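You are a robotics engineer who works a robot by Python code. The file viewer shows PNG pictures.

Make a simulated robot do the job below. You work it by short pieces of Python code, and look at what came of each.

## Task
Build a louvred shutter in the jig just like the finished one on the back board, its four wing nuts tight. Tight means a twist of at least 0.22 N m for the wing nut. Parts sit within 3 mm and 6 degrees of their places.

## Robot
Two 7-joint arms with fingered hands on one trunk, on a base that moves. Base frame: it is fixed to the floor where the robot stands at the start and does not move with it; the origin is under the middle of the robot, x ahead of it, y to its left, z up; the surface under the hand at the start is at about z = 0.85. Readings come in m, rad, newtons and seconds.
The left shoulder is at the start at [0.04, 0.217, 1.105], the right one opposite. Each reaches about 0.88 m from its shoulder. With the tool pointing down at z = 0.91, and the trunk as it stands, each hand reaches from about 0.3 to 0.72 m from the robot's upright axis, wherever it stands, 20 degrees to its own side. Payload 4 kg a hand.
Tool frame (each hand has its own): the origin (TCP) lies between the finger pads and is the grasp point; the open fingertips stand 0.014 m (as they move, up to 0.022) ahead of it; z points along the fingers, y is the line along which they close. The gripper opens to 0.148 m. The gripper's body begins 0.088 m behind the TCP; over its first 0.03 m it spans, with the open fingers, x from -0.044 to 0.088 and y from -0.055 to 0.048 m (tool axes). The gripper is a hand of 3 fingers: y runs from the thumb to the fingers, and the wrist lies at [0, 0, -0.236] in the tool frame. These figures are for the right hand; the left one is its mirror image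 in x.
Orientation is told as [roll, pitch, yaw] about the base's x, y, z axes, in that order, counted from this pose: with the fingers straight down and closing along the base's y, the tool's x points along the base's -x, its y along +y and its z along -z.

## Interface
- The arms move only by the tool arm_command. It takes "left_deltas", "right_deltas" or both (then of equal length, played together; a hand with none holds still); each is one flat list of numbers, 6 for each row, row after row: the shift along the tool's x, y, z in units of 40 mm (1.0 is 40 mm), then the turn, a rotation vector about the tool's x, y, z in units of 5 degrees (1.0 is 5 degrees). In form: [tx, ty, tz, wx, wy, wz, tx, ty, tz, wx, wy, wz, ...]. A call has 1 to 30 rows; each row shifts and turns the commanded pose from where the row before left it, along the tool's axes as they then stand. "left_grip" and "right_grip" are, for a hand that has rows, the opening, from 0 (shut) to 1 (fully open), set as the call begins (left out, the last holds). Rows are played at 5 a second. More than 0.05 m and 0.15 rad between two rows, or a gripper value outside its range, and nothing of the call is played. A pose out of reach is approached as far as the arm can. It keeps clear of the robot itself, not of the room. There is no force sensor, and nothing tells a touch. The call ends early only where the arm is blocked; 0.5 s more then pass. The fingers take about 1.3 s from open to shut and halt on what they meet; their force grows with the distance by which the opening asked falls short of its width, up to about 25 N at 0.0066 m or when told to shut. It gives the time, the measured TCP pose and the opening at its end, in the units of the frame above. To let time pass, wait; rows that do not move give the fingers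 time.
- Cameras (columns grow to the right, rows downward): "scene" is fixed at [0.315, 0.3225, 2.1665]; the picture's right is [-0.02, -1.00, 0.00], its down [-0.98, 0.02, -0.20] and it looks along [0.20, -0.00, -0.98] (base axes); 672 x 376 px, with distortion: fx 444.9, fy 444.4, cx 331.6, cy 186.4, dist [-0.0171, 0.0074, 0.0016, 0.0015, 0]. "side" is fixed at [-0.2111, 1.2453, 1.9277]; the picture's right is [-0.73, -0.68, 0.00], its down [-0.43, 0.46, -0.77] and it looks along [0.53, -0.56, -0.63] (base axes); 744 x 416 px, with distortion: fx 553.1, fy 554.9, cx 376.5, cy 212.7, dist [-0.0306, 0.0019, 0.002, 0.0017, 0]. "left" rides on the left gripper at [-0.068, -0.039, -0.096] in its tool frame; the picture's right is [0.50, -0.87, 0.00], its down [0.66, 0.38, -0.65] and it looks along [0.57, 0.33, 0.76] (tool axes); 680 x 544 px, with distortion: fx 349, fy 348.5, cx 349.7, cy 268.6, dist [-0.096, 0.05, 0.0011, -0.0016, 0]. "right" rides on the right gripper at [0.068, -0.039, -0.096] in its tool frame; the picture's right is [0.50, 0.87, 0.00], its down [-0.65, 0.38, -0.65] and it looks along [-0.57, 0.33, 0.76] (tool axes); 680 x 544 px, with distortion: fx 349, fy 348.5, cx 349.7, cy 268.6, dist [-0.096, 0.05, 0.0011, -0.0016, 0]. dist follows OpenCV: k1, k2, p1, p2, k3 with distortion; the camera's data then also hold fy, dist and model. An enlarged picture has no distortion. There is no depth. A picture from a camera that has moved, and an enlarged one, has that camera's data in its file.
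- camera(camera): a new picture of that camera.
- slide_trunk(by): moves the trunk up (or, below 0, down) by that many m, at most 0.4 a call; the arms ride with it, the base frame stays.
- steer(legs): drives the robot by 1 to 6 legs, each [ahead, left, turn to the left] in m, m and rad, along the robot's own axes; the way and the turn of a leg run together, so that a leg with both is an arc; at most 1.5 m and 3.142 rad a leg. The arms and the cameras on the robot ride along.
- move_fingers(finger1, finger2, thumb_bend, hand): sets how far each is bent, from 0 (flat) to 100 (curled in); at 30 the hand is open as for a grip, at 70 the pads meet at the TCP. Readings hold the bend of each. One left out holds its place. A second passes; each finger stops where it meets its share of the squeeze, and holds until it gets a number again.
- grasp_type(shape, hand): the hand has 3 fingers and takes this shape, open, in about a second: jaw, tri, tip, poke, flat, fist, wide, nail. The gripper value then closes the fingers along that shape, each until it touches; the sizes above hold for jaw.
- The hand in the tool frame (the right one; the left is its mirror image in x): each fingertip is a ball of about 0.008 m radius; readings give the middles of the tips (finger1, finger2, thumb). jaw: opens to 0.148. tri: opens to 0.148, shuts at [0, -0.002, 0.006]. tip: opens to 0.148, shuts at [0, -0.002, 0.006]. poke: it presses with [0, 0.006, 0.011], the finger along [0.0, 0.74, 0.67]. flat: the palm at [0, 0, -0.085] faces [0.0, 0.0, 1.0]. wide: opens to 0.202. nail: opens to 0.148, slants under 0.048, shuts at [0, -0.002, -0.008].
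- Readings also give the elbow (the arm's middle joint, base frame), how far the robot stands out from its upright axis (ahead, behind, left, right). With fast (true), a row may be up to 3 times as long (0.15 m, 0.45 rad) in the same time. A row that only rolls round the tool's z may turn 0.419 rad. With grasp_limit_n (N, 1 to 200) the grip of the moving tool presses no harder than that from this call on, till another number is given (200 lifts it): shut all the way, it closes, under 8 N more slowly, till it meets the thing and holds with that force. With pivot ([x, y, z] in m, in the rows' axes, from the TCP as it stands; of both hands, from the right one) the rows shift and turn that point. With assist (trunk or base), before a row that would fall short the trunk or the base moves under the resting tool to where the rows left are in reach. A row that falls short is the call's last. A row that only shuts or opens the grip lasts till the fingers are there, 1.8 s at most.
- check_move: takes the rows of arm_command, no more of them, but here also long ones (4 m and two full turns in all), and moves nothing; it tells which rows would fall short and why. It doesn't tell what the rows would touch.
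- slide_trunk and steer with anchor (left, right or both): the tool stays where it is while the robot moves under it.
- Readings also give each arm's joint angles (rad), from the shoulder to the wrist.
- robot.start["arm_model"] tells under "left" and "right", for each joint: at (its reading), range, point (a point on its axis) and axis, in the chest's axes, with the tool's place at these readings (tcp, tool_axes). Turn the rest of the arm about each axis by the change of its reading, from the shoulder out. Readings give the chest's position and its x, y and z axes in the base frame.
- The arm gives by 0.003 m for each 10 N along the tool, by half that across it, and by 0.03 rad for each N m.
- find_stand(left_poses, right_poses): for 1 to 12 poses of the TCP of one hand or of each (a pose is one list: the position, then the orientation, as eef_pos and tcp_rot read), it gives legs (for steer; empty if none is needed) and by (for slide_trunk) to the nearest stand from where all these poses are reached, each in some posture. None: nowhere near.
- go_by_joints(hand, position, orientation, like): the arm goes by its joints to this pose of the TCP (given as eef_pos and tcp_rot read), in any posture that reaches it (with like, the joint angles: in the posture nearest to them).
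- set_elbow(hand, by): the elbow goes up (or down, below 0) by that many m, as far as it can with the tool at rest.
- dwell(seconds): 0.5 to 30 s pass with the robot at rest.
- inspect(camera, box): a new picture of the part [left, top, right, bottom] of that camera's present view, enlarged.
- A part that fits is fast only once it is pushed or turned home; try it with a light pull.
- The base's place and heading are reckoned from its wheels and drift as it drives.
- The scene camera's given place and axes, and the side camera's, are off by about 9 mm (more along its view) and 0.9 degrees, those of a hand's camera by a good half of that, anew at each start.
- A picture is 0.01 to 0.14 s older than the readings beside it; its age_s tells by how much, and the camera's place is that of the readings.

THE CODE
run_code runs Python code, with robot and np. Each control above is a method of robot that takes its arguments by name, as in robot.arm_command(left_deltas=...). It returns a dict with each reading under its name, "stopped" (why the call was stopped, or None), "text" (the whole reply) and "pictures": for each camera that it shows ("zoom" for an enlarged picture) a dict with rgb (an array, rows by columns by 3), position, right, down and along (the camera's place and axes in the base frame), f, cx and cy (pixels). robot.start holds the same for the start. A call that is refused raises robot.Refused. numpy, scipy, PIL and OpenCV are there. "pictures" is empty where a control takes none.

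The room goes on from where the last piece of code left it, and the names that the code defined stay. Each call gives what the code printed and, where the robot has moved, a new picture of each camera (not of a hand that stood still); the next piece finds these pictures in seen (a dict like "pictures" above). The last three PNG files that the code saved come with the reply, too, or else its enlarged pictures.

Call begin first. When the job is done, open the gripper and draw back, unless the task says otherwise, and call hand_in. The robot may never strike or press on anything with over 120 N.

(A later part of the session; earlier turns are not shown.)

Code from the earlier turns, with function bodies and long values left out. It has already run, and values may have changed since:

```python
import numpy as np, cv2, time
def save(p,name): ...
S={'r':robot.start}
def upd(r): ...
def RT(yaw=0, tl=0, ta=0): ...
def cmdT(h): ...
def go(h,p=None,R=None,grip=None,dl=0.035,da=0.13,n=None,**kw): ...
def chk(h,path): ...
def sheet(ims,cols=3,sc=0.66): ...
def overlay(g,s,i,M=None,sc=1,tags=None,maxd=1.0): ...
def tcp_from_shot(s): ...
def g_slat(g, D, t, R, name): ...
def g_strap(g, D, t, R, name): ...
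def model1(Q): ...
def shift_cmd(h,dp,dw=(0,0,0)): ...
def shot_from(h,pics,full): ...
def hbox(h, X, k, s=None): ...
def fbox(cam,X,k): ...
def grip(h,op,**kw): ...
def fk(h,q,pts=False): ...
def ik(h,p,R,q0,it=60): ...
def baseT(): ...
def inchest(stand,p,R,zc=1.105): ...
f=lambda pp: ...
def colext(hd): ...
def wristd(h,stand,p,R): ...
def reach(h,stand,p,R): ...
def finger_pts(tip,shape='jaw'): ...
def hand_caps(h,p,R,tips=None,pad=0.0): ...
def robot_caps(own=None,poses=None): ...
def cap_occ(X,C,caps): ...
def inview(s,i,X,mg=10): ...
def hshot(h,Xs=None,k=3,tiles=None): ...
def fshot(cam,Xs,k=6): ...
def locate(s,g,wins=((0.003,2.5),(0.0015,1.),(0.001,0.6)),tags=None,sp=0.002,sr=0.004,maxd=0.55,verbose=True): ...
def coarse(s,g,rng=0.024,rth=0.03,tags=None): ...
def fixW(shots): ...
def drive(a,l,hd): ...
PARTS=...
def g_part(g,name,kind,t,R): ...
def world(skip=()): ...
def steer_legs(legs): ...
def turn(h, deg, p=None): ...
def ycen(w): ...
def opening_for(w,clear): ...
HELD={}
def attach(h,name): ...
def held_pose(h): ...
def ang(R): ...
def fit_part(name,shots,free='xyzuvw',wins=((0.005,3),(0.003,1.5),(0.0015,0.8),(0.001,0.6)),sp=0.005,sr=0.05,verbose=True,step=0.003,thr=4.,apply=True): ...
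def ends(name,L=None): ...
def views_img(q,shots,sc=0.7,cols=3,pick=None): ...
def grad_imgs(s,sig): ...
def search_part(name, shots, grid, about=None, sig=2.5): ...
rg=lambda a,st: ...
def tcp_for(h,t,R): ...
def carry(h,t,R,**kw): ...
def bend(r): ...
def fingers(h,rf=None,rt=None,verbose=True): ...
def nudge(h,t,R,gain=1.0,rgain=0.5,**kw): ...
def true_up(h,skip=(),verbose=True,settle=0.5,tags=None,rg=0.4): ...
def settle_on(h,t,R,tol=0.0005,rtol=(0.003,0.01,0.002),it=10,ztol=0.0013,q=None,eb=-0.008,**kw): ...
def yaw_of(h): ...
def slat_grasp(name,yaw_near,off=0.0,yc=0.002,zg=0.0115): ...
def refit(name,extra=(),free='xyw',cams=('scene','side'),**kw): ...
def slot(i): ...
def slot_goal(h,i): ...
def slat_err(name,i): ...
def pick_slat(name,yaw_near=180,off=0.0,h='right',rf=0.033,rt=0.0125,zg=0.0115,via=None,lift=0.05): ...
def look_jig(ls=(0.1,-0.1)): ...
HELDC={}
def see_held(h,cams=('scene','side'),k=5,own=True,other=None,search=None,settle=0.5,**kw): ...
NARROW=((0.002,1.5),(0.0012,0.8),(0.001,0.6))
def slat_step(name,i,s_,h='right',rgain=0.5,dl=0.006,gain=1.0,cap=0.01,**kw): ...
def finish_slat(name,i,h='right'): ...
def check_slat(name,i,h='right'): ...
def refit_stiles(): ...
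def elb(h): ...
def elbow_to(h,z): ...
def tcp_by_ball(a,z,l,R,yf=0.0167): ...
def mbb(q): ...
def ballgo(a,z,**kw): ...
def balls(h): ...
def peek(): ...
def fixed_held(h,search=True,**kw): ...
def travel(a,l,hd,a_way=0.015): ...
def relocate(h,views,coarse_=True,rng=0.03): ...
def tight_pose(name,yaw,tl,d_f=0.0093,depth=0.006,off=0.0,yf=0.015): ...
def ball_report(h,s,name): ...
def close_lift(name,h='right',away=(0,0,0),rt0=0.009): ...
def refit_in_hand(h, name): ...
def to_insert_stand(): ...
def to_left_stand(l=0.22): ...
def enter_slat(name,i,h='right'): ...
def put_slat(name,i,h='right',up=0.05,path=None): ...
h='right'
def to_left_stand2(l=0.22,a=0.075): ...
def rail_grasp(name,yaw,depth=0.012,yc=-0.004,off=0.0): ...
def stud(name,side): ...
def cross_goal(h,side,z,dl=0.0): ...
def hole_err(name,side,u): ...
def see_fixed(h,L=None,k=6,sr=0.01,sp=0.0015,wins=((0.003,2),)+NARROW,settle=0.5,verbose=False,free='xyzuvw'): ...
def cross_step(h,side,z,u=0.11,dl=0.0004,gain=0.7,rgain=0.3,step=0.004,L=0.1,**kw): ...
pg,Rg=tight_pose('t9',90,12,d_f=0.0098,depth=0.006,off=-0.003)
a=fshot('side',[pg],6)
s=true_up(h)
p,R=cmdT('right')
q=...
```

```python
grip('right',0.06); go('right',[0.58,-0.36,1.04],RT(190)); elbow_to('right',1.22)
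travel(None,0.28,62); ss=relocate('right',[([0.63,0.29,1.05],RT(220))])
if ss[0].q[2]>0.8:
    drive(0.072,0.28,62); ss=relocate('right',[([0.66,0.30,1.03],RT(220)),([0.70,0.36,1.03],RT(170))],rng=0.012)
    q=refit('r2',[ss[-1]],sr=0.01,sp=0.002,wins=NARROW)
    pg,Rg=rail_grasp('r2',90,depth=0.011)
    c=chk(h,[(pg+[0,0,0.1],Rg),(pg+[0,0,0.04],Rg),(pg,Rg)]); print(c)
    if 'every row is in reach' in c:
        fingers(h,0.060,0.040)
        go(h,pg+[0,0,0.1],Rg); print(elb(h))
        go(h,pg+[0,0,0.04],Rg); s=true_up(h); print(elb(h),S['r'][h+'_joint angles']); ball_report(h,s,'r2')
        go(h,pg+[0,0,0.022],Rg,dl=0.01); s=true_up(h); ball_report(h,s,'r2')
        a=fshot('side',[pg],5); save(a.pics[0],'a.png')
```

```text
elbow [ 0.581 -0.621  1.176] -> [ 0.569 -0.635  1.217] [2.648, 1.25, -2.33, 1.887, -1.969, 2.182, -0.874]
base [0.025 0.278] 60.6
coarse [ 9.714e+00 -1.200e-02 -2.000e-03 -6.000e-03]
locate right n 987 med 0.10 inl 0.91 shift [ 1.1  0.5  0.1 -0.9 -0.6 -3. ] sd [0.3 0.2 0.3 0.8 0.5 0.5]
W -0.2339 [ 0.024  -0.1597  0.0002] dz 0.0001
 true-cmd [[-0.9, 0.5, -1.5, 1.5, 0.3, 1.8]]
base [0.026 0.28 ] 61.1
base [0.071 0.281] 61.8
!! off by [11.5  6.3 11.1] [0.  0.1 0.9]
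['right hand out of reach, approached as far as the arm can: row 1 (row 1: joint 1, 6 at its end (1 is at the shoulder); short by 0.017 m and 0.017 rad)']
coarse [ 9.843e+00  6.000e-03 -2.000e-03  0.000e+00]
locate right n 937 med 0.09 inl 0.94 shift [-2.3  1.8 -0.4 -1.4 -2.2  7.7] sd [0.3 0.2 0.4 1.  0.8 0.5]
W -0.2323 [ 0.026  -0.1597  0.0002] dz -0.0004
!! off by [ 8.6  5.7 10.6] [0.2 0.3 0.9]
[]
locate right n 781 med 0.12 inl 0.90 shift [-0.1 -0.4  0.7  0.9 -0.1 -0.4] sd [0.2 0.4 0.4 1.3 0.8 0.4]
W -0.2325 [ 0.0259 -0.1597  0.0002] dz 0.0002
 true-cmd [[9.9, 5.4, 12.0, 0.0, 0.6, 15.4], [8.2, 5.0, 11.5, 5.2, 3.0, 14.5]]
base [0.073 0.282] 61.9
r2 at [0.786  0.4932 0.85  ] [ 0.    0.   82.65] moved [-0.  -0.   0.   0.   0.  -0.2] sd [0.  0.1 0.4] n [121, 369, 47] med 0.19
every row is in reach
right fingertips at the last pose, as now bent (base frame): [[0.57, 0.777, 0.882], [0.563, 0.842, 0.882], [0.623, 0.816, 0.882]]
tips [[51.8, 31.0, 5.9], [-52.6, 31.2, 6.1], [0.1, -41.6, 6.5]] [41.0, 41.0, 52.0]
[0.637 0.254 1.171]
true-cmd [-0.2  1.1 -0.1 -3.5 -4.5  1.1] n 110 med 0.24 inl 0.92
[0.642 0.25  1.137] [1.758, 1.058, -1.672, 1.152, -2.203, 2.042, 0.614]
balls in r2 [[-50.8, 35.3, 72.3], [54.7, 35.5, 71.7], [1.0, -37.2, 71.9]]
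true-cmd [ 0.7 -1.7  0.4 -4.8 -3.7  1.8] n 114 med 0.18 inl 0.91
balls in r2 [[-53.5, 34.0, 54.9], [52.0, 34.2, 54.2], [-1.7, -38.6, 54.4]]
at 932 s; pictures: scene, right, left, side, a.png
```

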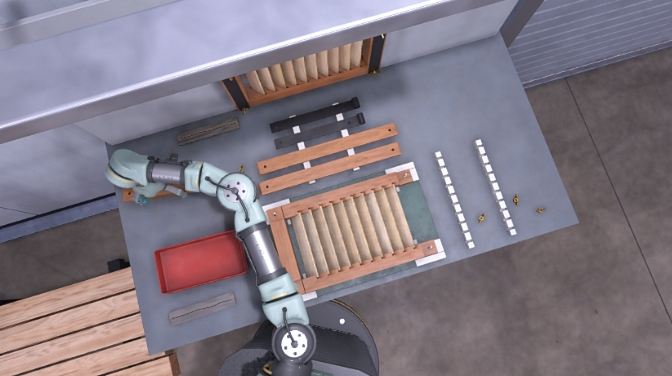

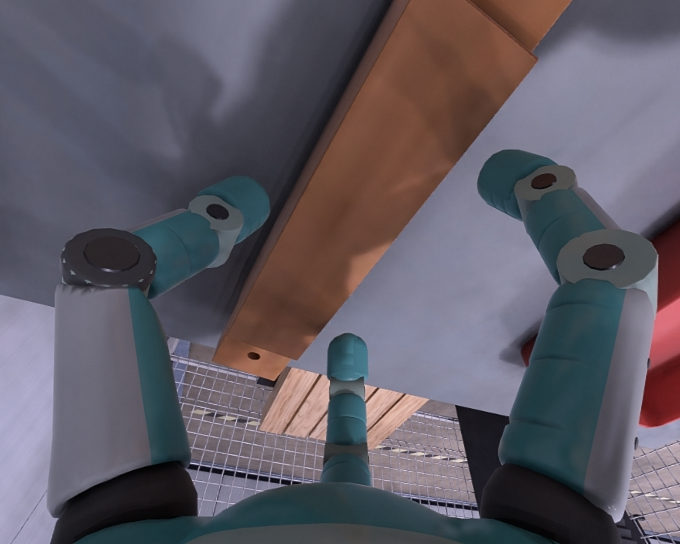

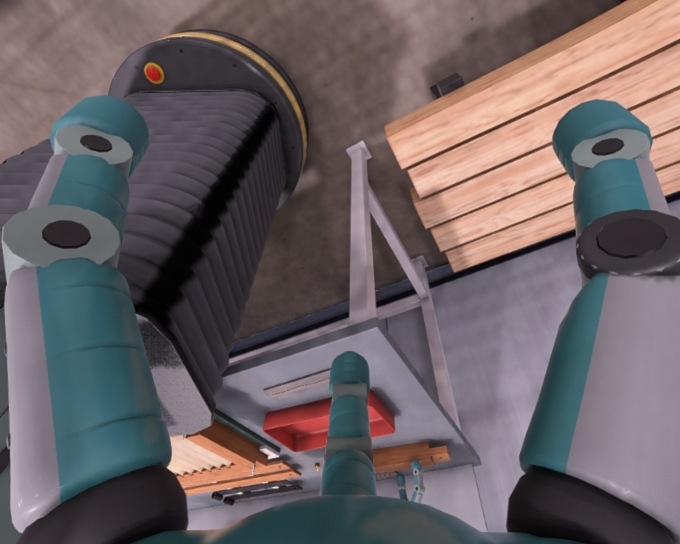

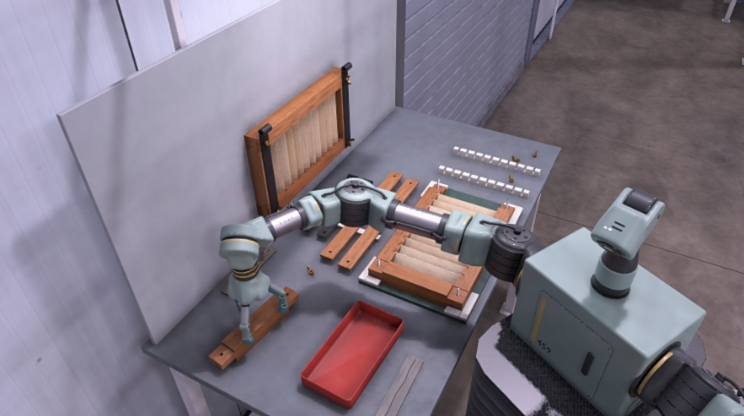

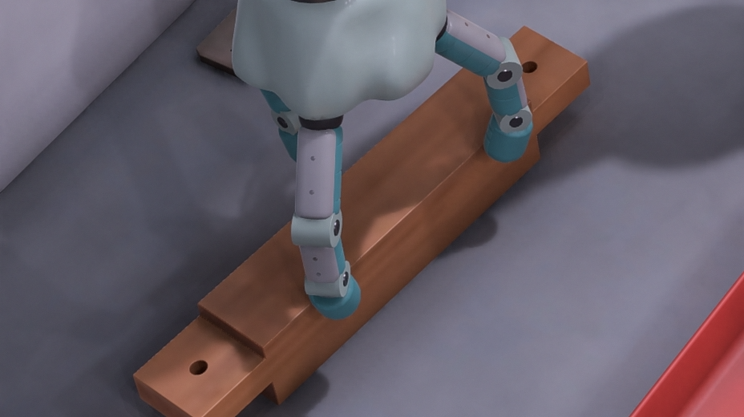

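```python
go(h,pg+[0,0,0.008],Rg,dl=0.005); s=true_up(h); ball_report(h,s,'r2')
go(h,pg,Rg,dl=0.004); upd(robot.dwell(seconds=0.5))
fingers(h,0.039,0.040); fingers(h,None,0.0275); upd(robot.dwell(seconds=0.7))
attach(h,'r2'); HELDC[h]=None
p,R=cmdT(h); go(h,p+[0,0,0.012],dl=0.004); go(h,p+[0,0,0.02],dl=0.008)
q=see_held(h,sr=0.03,sp=0.002,search=dict(x=rg(0.004,0.001),z=rg(0.004,0.001),v=rg(0.03,0.03)))
print(np.round(HELD[h][1]*1000,1),ang(HELD[h][2]), S['r']['right_fingertips'])
for i in range(2):
    q=see_held(h,sr=0.03,sp=0.002,settle=5); print(np.round(HELD[h][1]*1000,1),ang(HELD[h][2]), S['r']['right_fingertips'])
```

```text
true-cmd [-1.  -0.  -0.4 -1.9  7.4  1.6] n 113 med 0.18 inl 0.93
balls in r2 [[-52.0, 35.9, 40.3], [53.5, 36.2, 39.7], [-0.2, -36.6, 39.1]]
tips [[39.1, 21.2, 5.8], [-32.5, 19.1, 5.8], [0.1, -41.6, 6.5]] [50.0, 54.0, 52.0]
tips [[34.1, 22.6, 6.7], [-34.6, 21.8, 6.1], [-0.1, -31.2, 6.3]] [52.0, 52.0, 58.0]
locate: too few edges
search 15.7 [  4.   0.  -2.   0. -30.   0.]
r2 at [0.7891 0.493  0.8682] [-0.89  0.7  82.01] moved [ -0.9  -0.2   0.2 -14.   16.3 -11.2] sd [0.1 0.1 0.  0.7 2.9 0.4] n [26, 284, 70] med 0.23
[-0.2 -7.1 40.1] [ 179.11   -0.7  -179.37] [[0.0339, 0.0215, 0.0063], [-0.0354, 0.021, 0.0073], [0.0009, -0.0317, 0.0061]]
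locate: too few edges
r2 at [0.7892 0.4929 0.8681] [-0.87  0.69 82.01] moved [-0.  -0.  -0.   0.1  0.1 -0.1] sd [0.1 0.1 0.  0.7 2.9 0.4] n [24, 285, 70] med 0.25
[-0.2 -7.2 40.2] [ 179.13   -0.69 -179.36] [[0.0339, 0.0215, 0.0063], [-0.0354, 0.021, 0.0073], [0.0009, -0.0317, 0.0061]]
locate: too few edges
r2 at [0.7892 0.4929 0.8681] [-0.86  0.69 82.01] moved [-0.  -0.   0.   0.   0.3  0. ] sd [0.1 0.1 0.  0.7 2.9 0.4] n [24, 285, 69] med 0.25
[-0.2 -7.2 40.2] [ 179.14   -0.69 -179.36] [[0.0339, 0.0215, 0.0063], [-0.0354, 0.021, 0.0073], [0.0009, -0.0317, 0.0061]]
at 951 s; pictures: scene, right, side, 3505_zoom.png, 3506_zoom.png, 3507_zoom.png
```

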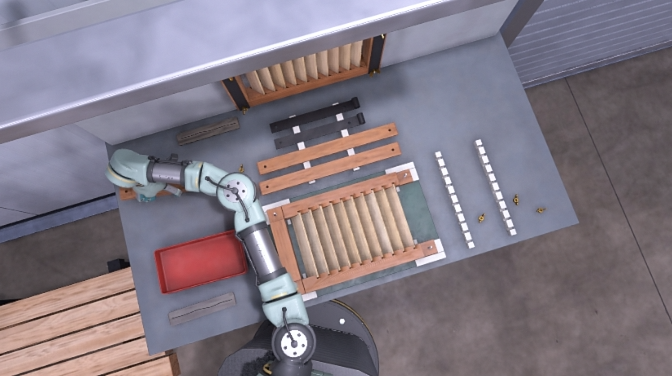

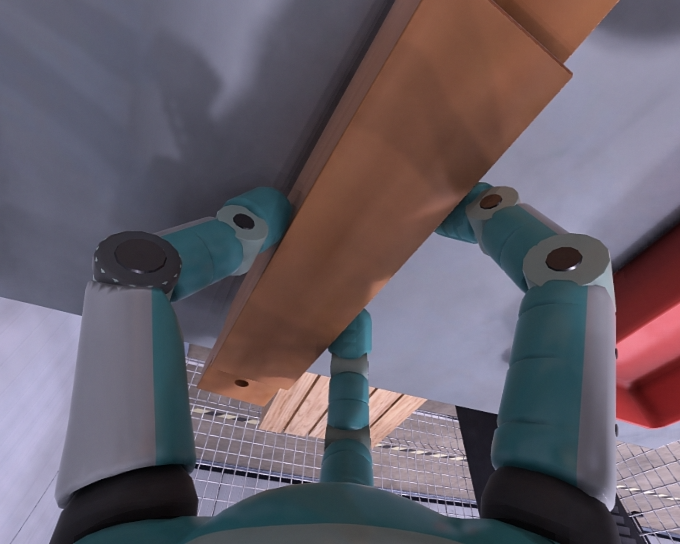

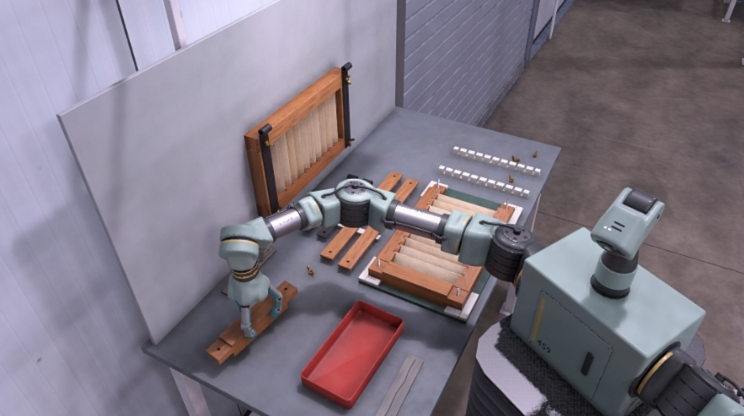

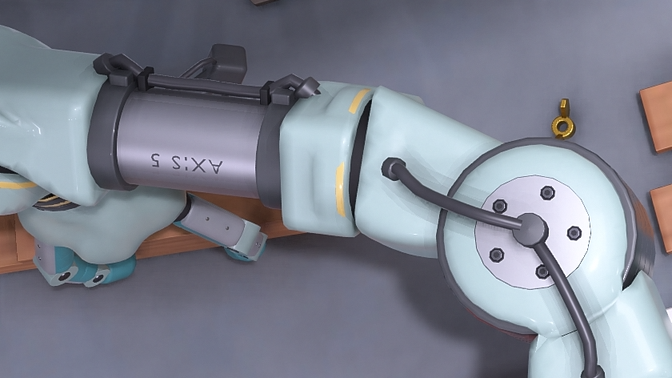

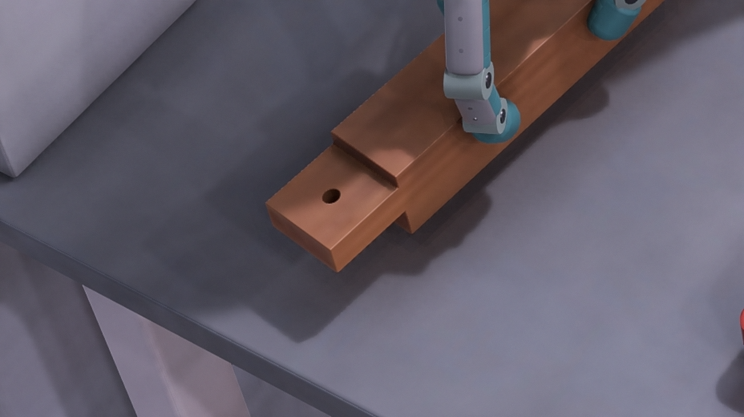

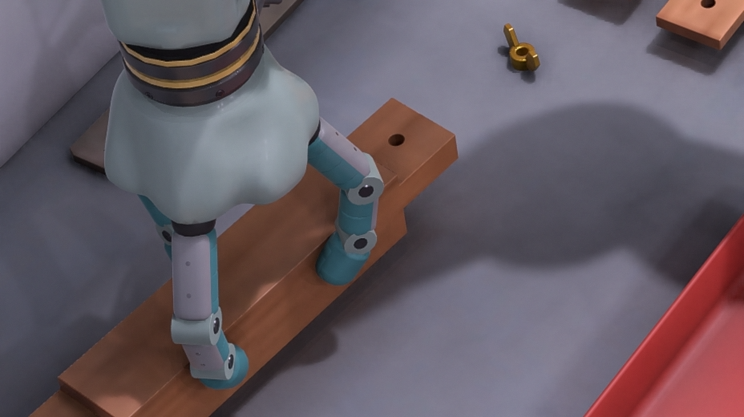

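```python
p,R=cmdT(h); go(h,p+[-0.02,-0.01,0.11],dl=0.025); go(h,[0.66,0.42,1.03],RT(180),dl=0.025,da=0.1); elbow_to(h,1.2)
travel(0.015,-0.46,62)
ss=relocate(h,[([0.6,-0.28,1.03],RT(180)),([0.52,-0.2,1.02],RT(180))])
print(elb(h),S['r'][h+'_joint angles'])
q=see_held(h,sr=0.02,sp=0.002,search=dict(x=rg(0.002,0.001),y=rg(0.002,0.001),z=rg(0.004,0.001))); print(np.round(HELD[h][1]*1000,1),ang(HELD[h][2]))
save(views_img(q,q['shots'],0.8,2,[0,1,2,3]),'b.png')
```

```text
elbow [0.632 0.15  1.185] -> [0.632 0.15  1.185] [2.279, 1.264, -1.934, 1.77, -2.162, 2.321, -0.843]
base [ 0.016 -0.461] 61.9
coarse [7.679e+00 1.200e-02 0.000e+00 4.000e-03]
locate right n 696 med 0.21 inl 0.86 shift [-0.4  1.1 -0.2 -0.4  1.  13.1] sd [0.2 0.3 0.2 0.7 1.  0.5]
W -0.2314 [ 0.0255 -0.1653  0.0002] dz -0.0002
locate right n 1022 med 0.17 inl 0.91 shift [ 1.   1.1  0.9  1.6 -0.8 -1. ] sd [0.3 0.1 0.1 0.5 1.  0.4]
W -0.2319 [ 0.026  -0.1645  0.0002] dz 0.0003
 true-cmd [[-0.4, -1.2, -1.0, 1.4, -0.2, 1.0], [-0.7, -0.3, 1.3, 2.1, 0.5, 1.1]]
base [ 0.017 -0.465] 61.9
[ 0.578 -0.472  1.205] [2.032, 0.946, -1.737, 1.751, -2.012, 2.142, -0.424]
search 19.3 [-1.  1.  1.  0.  0.  0.]
r2 at [ 0.518  -0.1945  0.982 ] [ -0.69   0.8  179.26] moved [-1.  -0.4 -0.5 -3.8 -2.  -0.8] sd [0.  0.1 0.1 2.1 0.7 0.6] n [172, 270, 98] med 0.22
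[-1.9 -5.7 38.2] [ 179.41   -0.82 -179.23]
at 966 s; pictures: scene, right, left, side, b.png
```

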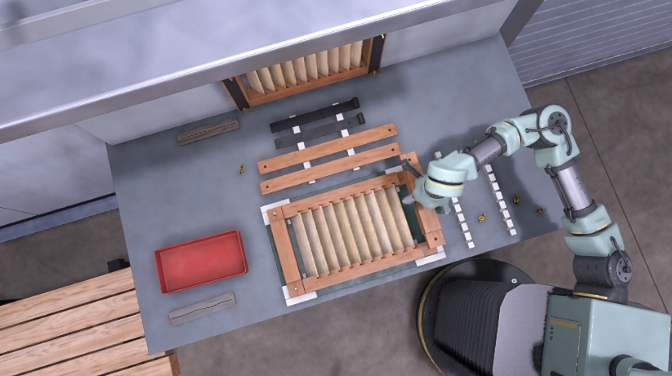

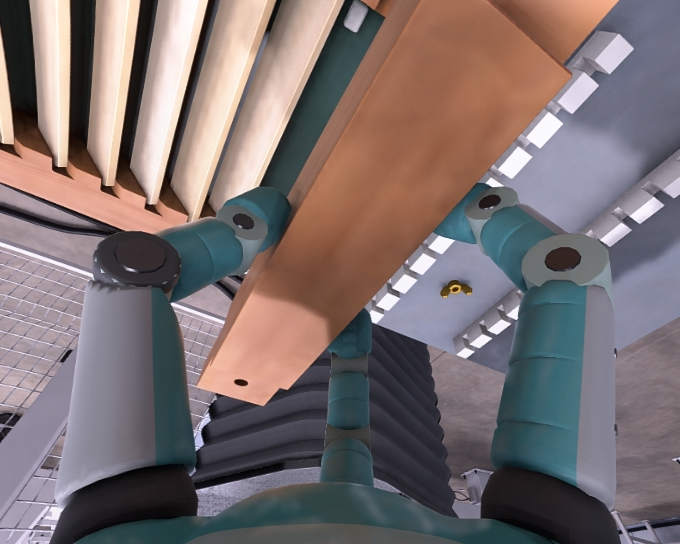

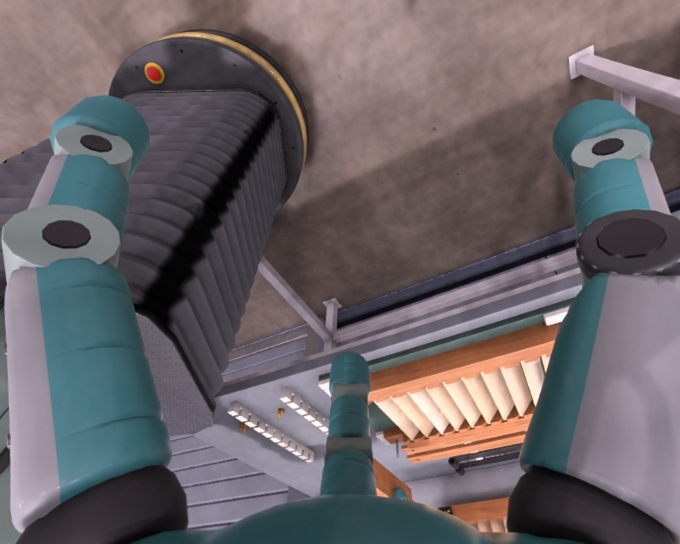

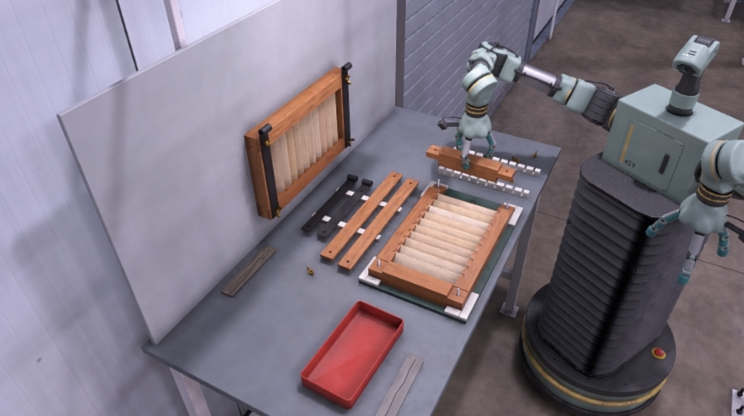

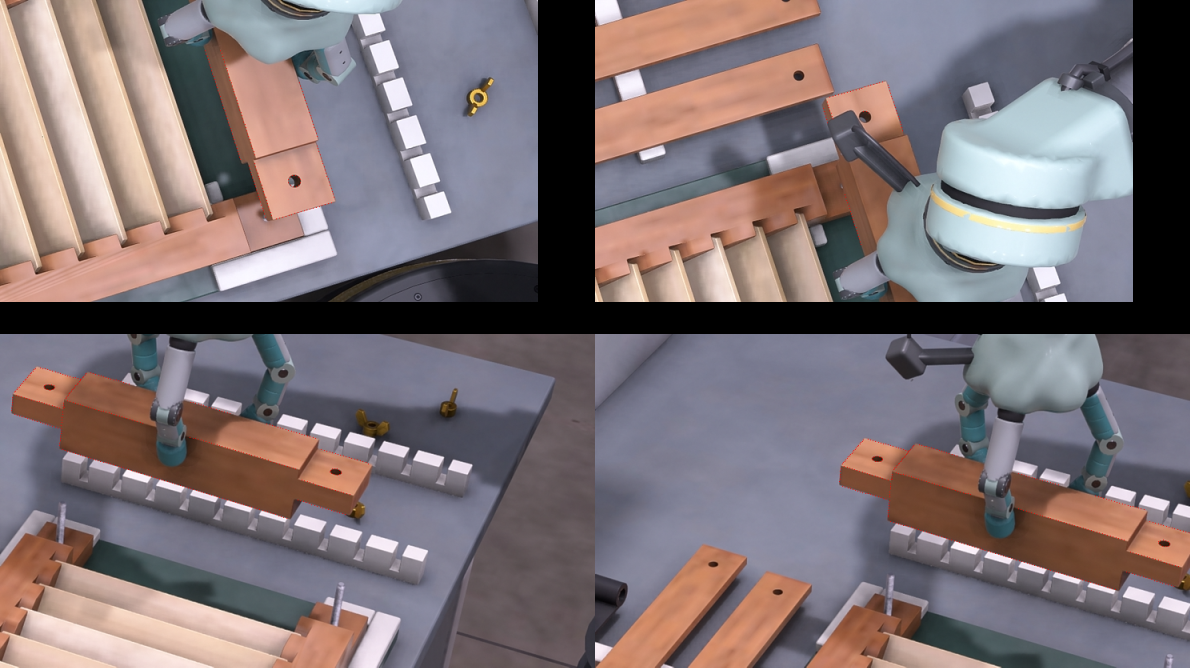

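```python
refit_stiles()
t,R=cross_goal(h,-1,0.914,0.0004); print(t)
carry(h,t+[0,0,0.015],R,dl=0.02); carry(h,t,R,dl=0.01)
q=see_fixed(h,0.1,sp=0.002,verbose=True); print(hole_err('r2',-1,0.11))
for i in range(6):
    q=cross_step(h,-1,0.909,gain=0.8,rgain=0.5); he=np.array(hole_err('r2',-1,0.11))
    if np.abs(he[:,0]).max()<0.6 and np.abs(he[:,1]+0.3).max()<0.7 and abs(he[0,2]-he[1,2])<1.5: break
save(views_img(q,q['shots'],1,2),'b.png')
```

```text
A at [3.905e-01 8.000e-04 8.620e-01] [  0.     0.   -89.98] moved [-0.   0.1  0.   0.   0.  -0.2] sd [0.  0.1 0.3] n [222, 142] med 0.22
B at [6.102e-01 8.000e-04 8.620e-01] [  0.     0.   -90.01] moved [-0.1  0.   0.   0.   0.  -0.1] sd [0.  0.1 0.3] n [193, 289] med 0.13
[ 0.50032699 -0.19753761  0.914     ]
r2 at [ 0.5005 -0.1979  0.9137] [-1.600e-01  1.700e-01  1.798e+02] moved [ 0.2 -0.3 -0.3  2.7 -3.  -3.5] sd [0.1 0.1 0.1 2.3 0.9 0.9] n [132, 269] med 0.16
[[-0.0, -0.4, 913.4], [0.4, -1.1, 914.0]]
z 0.9090 holes [[-0.3, 0.2, 908.4], [0.1, -0.5, 909.1]] ang [-0.23, 0.17, 179.82] med 0.16 inhand [-1.8 -5.6 38.7]
at 970 s; pictures: scene, right, side, b.png
```

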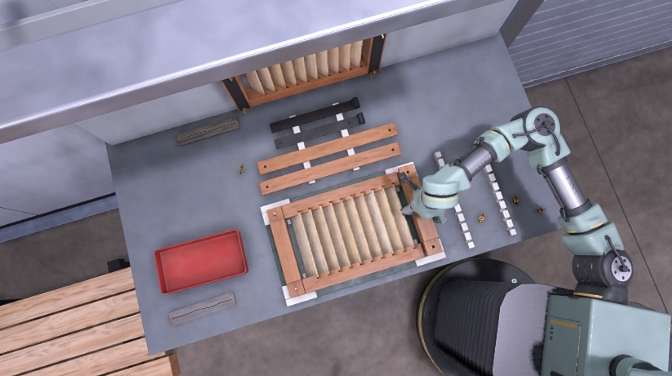

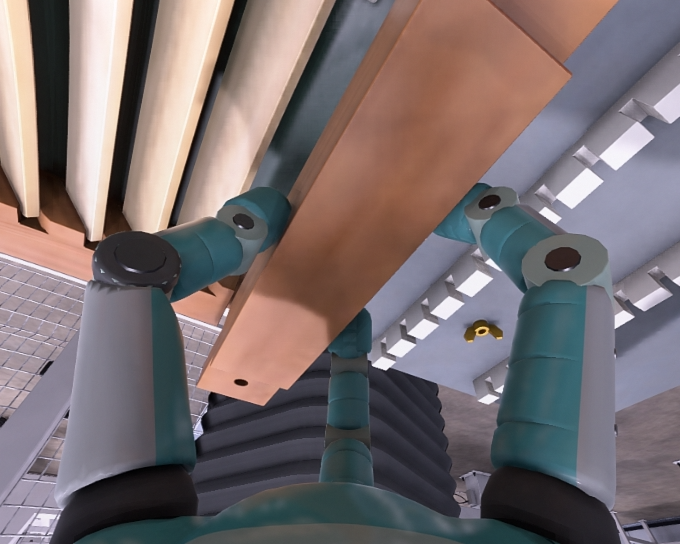

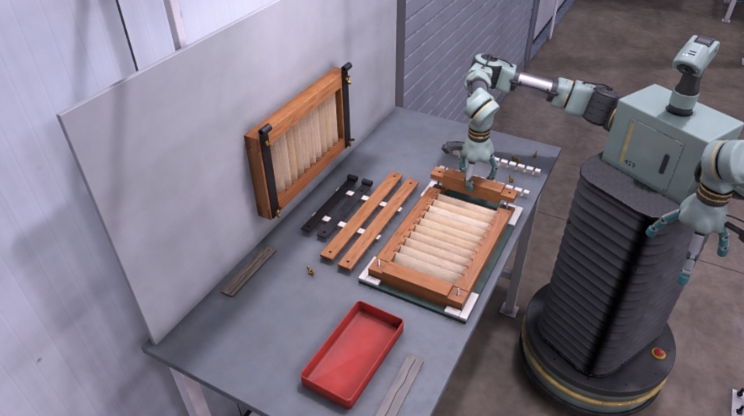

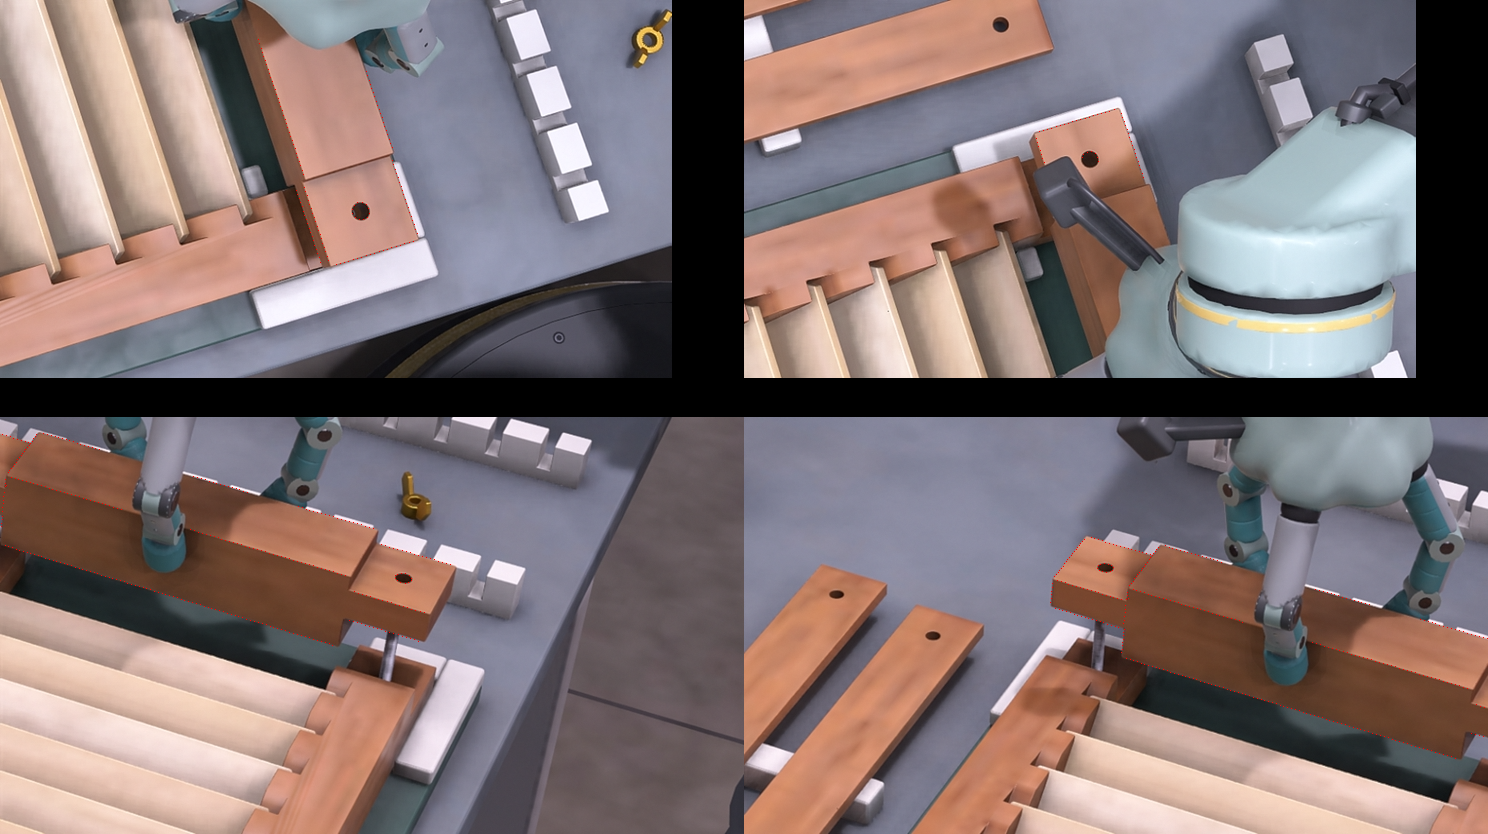

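```python
def lower_cross(h,side,zs,tol=0.0013,**kw):
    for z,g in zs:
        q=cross_step(h,side,z,gain=g,rgain=0.0,step=0.003,**kw)
        if abs(q['t'][2]-z)>tol or abs(ang(q['R'])[1])>0.6: print('LAGS'); return q,False
    return q,True
q,ok=lower_cross(h,-1,[(0.899,0.5),(0.889,0.6),(0.883,0.6)])
if ok and np.abs(np.array(hole_err('r2',-1,0.11))[:,0]).max()>0.55: q=cross_step(h,-1,0.882,gain=0.7,rgain=0)
if ok: q,ok=lower_cross(h,-1,[(0.8765,0.3),(0.868,0.3),(0.8612,0.3)])
save(views_img(q,q['shots'],1,2),'b.png')
```

```text
z 0.8990 holes [[-0.9, 0.7, 899.4], [-0.4, 0.2, 900.2]] ang [-0.16, 0.19, 179.85] med 0.18 inhand [-2.4 -6.3 37.9]
z 0.8890 holes [[-0.1, -0.0, 888.3], [0.3, -0.7, 889.0]] ang [-0.2, 0.18, 179.84] med 0.22 inhand [-2.1 -6.1 38.3]
z 0.8830 holes [[0.3, -0.9, 883.6], [0.8, -1.2, 884.4]] ang [-0.22, 0.23, 179.94] med 0.21 inhand [-1.6 -5.4 37.3]
z 0.8820 holes [[-0.3, -0.7, 881.6], [0.2, -1.3, 882.2]] ang [-0.16, 0.17, 179.84] med 0.23 inhand [-1.8 -5.  37.4]
z 0.8765 holes [[0.2, 0.3, 876.3], [0.6, -0.5, 876.3]] ang [0.04, 0.02, 179.79] med 0.16 inhand [-1.3 -5.7 37.6]
z 0.8680 holes [[0.3, -0.4, 867.3], [0.7, -1.1, 868.0]] ang [-0.09, 0.17, 179.8] med 0.18 inhand [-1.2 -5.1 37.9]
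z 0.8612 holes [[0.3, -0.4, 862.6], [0.7, -0.7, 862.3]] ang [0.01, -0.08, 179.92] med 0.30 inhand [-1.  -5.2 36.6]
at 980 s; pictures: scene, right, side, b.png
```

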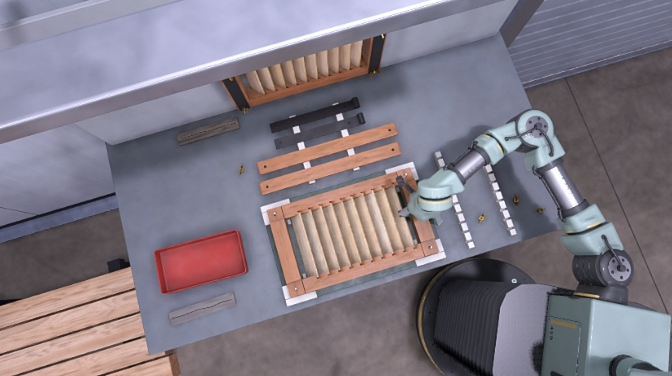

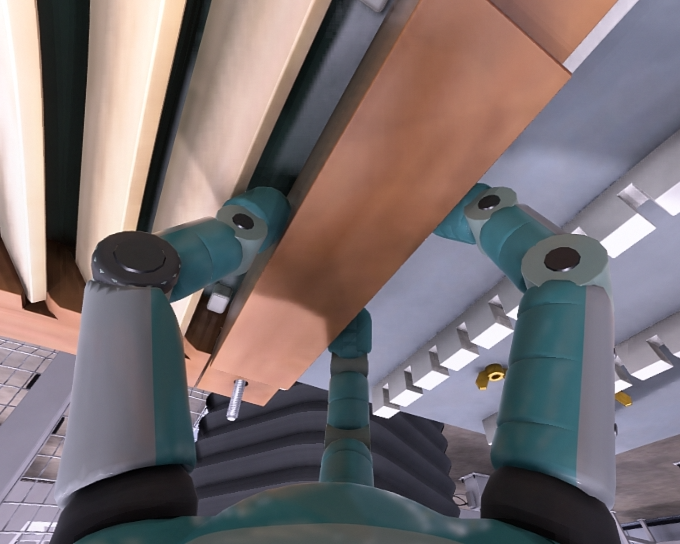

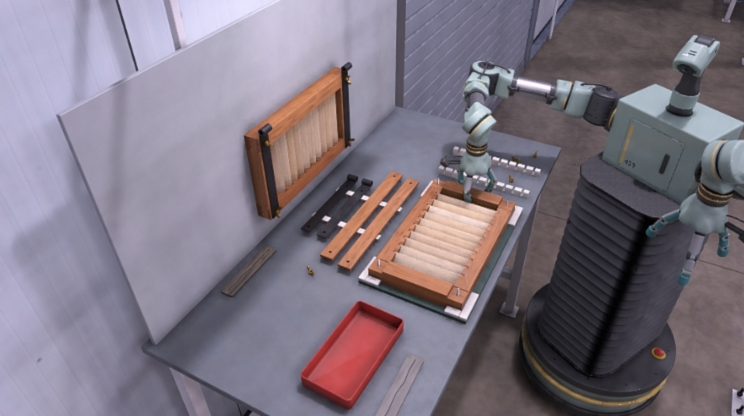

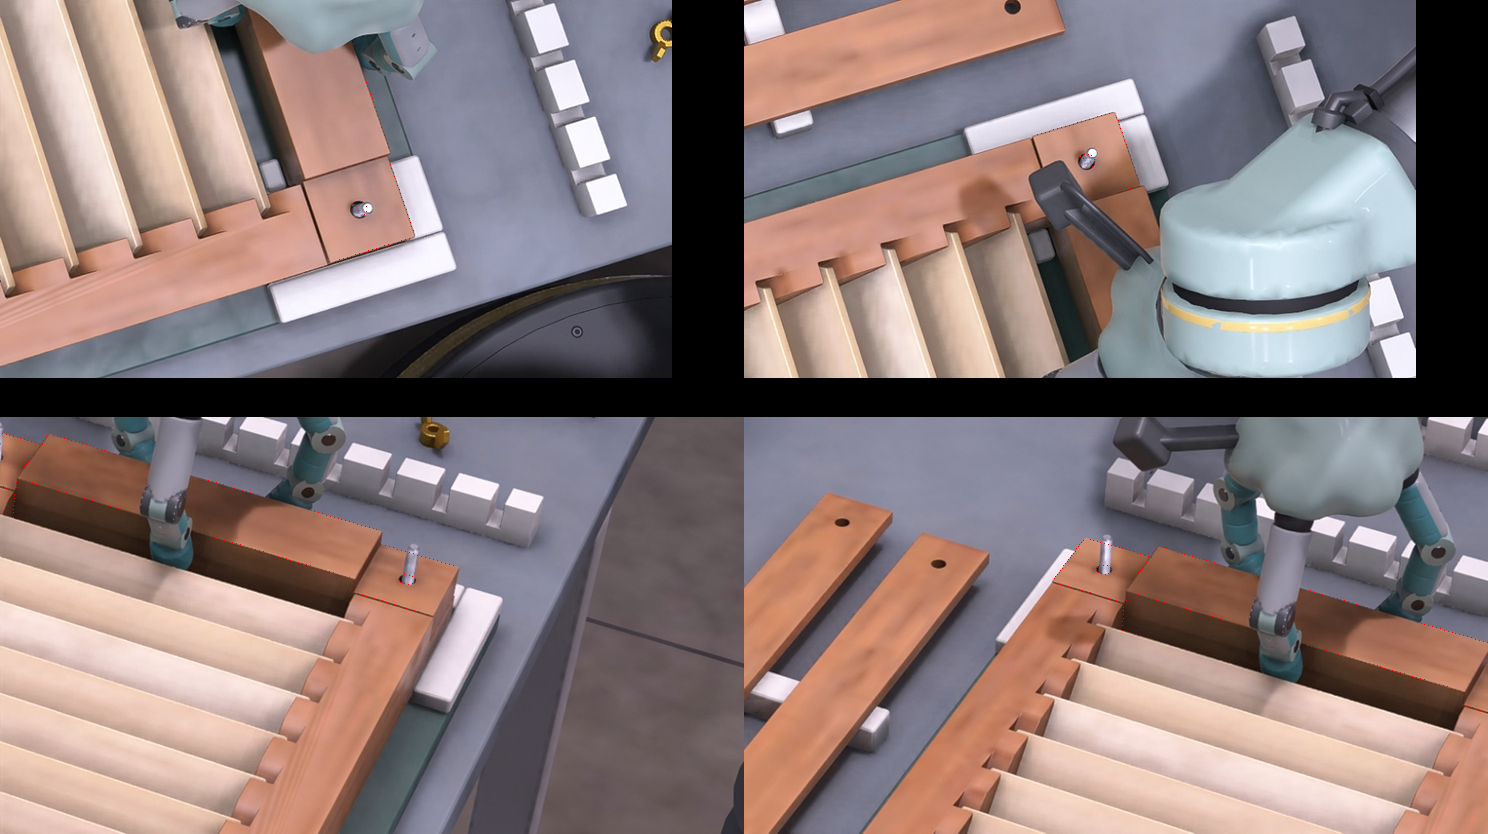

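```python
fingers(h,None,0.0335); fingers(h,0.058,None); del HELD[h]; HELDC[h]=None
p,R=cmdT(h); go(h,p+[0,0.001,0.008],dl=0.004); go(h,p+[0,0.002,0.03],dl=0.01); go(h,p+[0.03,-0.05,0.13])
q=refit('r2',free='xyzuvw',sr=0.005,sp=0.001,wins=NARROW); print(hole_err('r2',-1,0.11))
grip(h,0.06)
a=fshot('scene',[[0.5,0,0.88]],3.2); b=fshot('side',[[0.5,0,0.88]],3.6); c=fshot('scene',[[0.78,0,0.87]],3.2); d=fshot('side',[[0.78,0,0.87]],4)
save(sheet([x.pics[0]['rgb'] for x in (a,b,c,d)],2,1),'a.png')
for n in ['s1','s2','k1','k2']: print(n,PARTS[n][0],np.round(PARTS[n][1],4),ang(PARTS[n][2]))
```

```text
tips [[33.9, 24.5, 6.8], [-34.5, 22.7, 8.3], [0.5, -31.6, 8.3]] [52.0, 52.0, 59.0]
tips [[52.4, 29.8, 6.3], [-51.0, 31.4, 6.9], [0.3, -34.1, 6.4]] [42.0, 42.0, 56.0]
r2 at [ 0.5008 -0.1982  0.8625] [ 7.0000e-02 -1.0000e-01  1.7989e+02] moved [-0.1 -0.5  0.1 -1.1  0.4 -0.5] sd [0.1 0.1 0.1 2.5 1.2 1.1] n [132, 219] med 0.14
[[0.2, -0.8, 862.7], [0.6, -1.2, 862.3]]
s1 strip [0.7019 0.005  0.8734] [ 0.    0.   90.01]
s2 strip [ 0.7638 -0.005   0.8734] [ 0.    0.   90.01]
k1 strap [0.8239 0.0179 0.8693] [  0.     0.   -89.98]
k2 strap [0.8777 0.0177 0.8693] [  0.     0.   -90.03]
at 987 s; pictures: scene, right, side, a.png
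```

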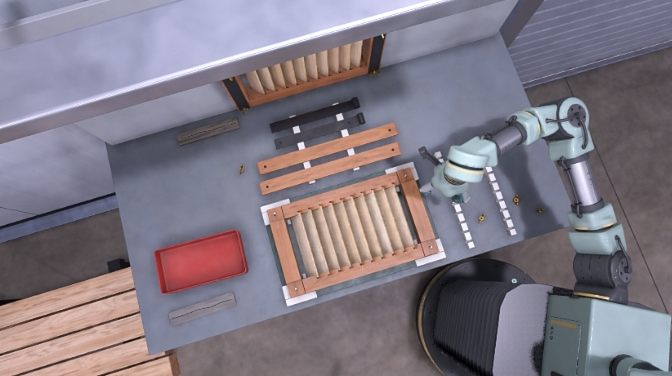

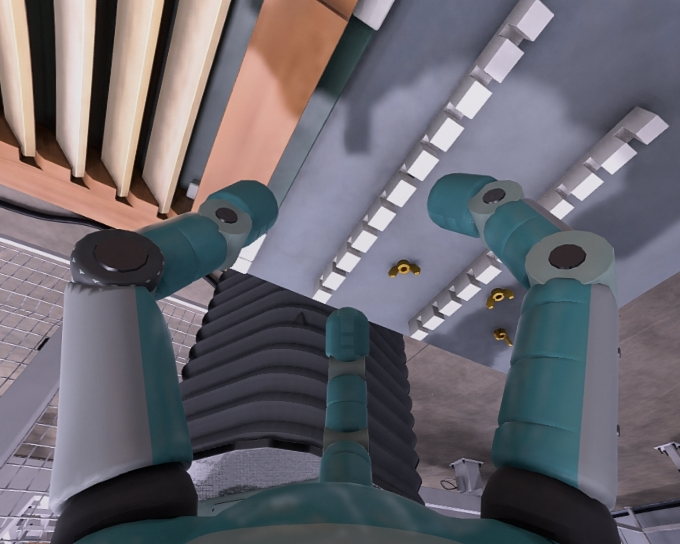

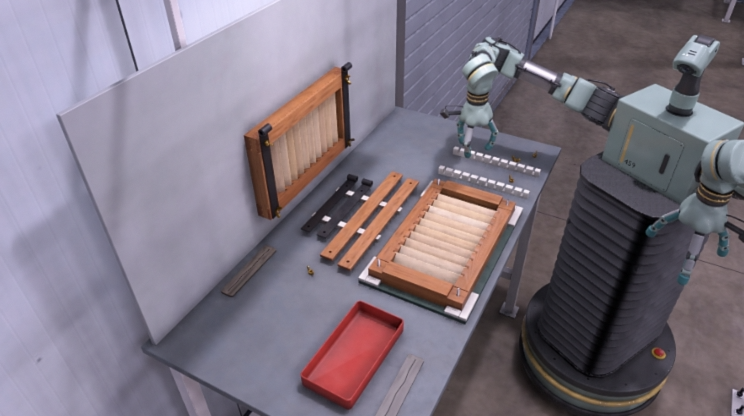

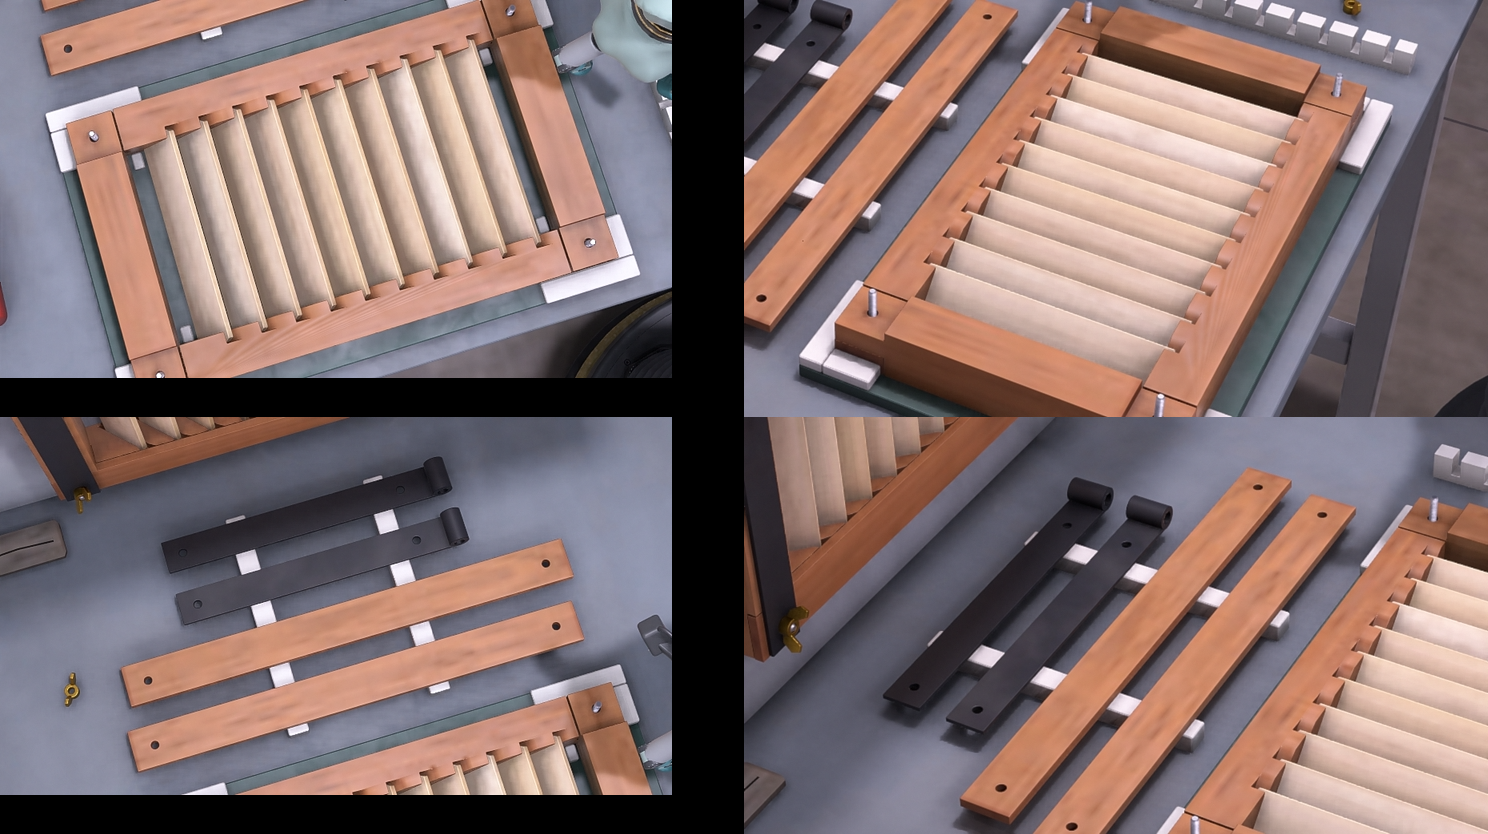

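```python
go(h,[0.58,-0.30,1.04],RT(220)); elbow_to(h,1.22)
travel(0.066,-0.26,60)
ss=relocate(h,[([0.62,-0.05,1.04],RT(230)),([0.68,0.0,1.02],RT(270))],rng=0.02)
q=refit('s1',[ss[-1]],sr=0.005,sp=0.001,wins=NARROW); q=refit('s2',[ss[-1]],sr=0.005,sp=0.001,wins=NARROW)
def flat_grasp(name,yaw,depth=0.0042,yc=-0.004,off=0.0):
    k,t,R=PARTS[name]; y=np.degrees(np.arctan2(R[1,0],R[0,0])); y+=180*np.round((yaw-y)/180); Rg=RT(y)
    return t+[0,0,-depth+0.006]-Rg[:,1]*yc+Rg[:,0]*off,Rg
pg,Rg=flat_grasp('s1',270,off=-0.008)
print(chk(h,[(pg+[0,0,0.1],Rg),(pg,Rg),(pg+[0,0,0.1],Rg),([0.39,-0.008,0.98],Rg),([0.39,-0.008,0.905],Rg)]))
fingers(h,0.054,0.038)
go(h,pg+[0,0,0.1],Rg); print(elb(h))
go(h,pg+[0,0,0.04],Rg); s=true_up(h); print(elb(h),S['r'][h+'_joint angles']); ball_report(h,s,'s1')
go(h,pg+[0,0,0.018],Rg,dl=0.01); s=true_up(h); ball_report(h,s,'s1')
a=fshot('side',[pg],5); save(a.pics[0],'a.png')
```

```text
elbow [ 0.578 -0.574  1.202] -> [ 0.578 -0.574  1.202] [2.286, 1.196, -1.932, 1.796, -2.08, 2.278, -1.414]
base [ 0.066 -0.26 ] 59.7
coarse [ 1.0387e+01 -1.2000e-02  2.0000e-03 -6.0000e-03]
locate right n 1548 med 0.10 inl 0.91 shift [ 1.8 -2.2 -0.7  0.4  0.6 -8.2] sd [0.3 0.2 0.2 0.7 0.7 0.4]
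W -0.228 [ 0.0248 -0.1625  0.0002] dz -0.0007
locate right n 1244 med 0.11 inl 0.92 shift [ 1.2 -0.4 -0.3 -1.4  1.6 -0.3] sd [0.2 0.2 0.2 0.6 0.7 0.4]
W -0.2282 [ 0.0254 -0.1626  0.0002] dz -0.0005
 true-cmd [[1.0, 0.2, 3.1, 1.6, -1.8, 3.2], [0.3, -1.0, 0.9, -4.0, 1.2, 2.9]]
base [ 0.066 -0.258] 59.9
s1 at [0.7017 0.005  0.8734] [ 0.  0. 90.] moved [-0.1  0.   0.   0.   0.  -0. ] sd [0.  0.1 0.2] n [251, 468, 131] med 0.15
s2 at [ 0.7637 -0.005   0.8734] [ 0.  0. 90.] moved [-0.1 -0.   0.   0.   0.  -0. ] sd [0.  0.1 0.2] n [177, 448, 317] med 0.17
every row is in reach
right fingertips at the last pose, as now bent (base frame): [[0.33, 0.271, 0.897], [0.345, 0.206, 0.897], [0.282, 0.226, 0.897]]
tips [[46.8, 26.7, 6.3], [-46.2, 27.5, 5.6], [0.3, -38.5, 5.5]] [45.0, 45.0, 53.0]
[ 0.623 -0.276  1.198]
true-cmd [ 0.2 -0.3 -0.4  4.8  0.8 -5.1] n 774 med 0.14 inl 0.96
[ 0.63  -0.276  1.167] [1.885, 0.949, -1.946, 1.354, -1.932, 1.798, -2.286]
balls in s1 [[38.4, -31.2, 35.3], [-54.6, -31.5, 35.6], [-7.8, 34.3, 35.9]]
true-cmd [-1.2 -0.5 -1.1  1.8  1.7  2.2] n 673 med 0.15 inl 0.92
balls in s1 [[38.4, -29.3, 12.4], [-54.6, -30.4, 12.9], [-8.2, 35.7, 13.2]]
at 1002 s; pictures: scene, right, left, side, a.png
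```

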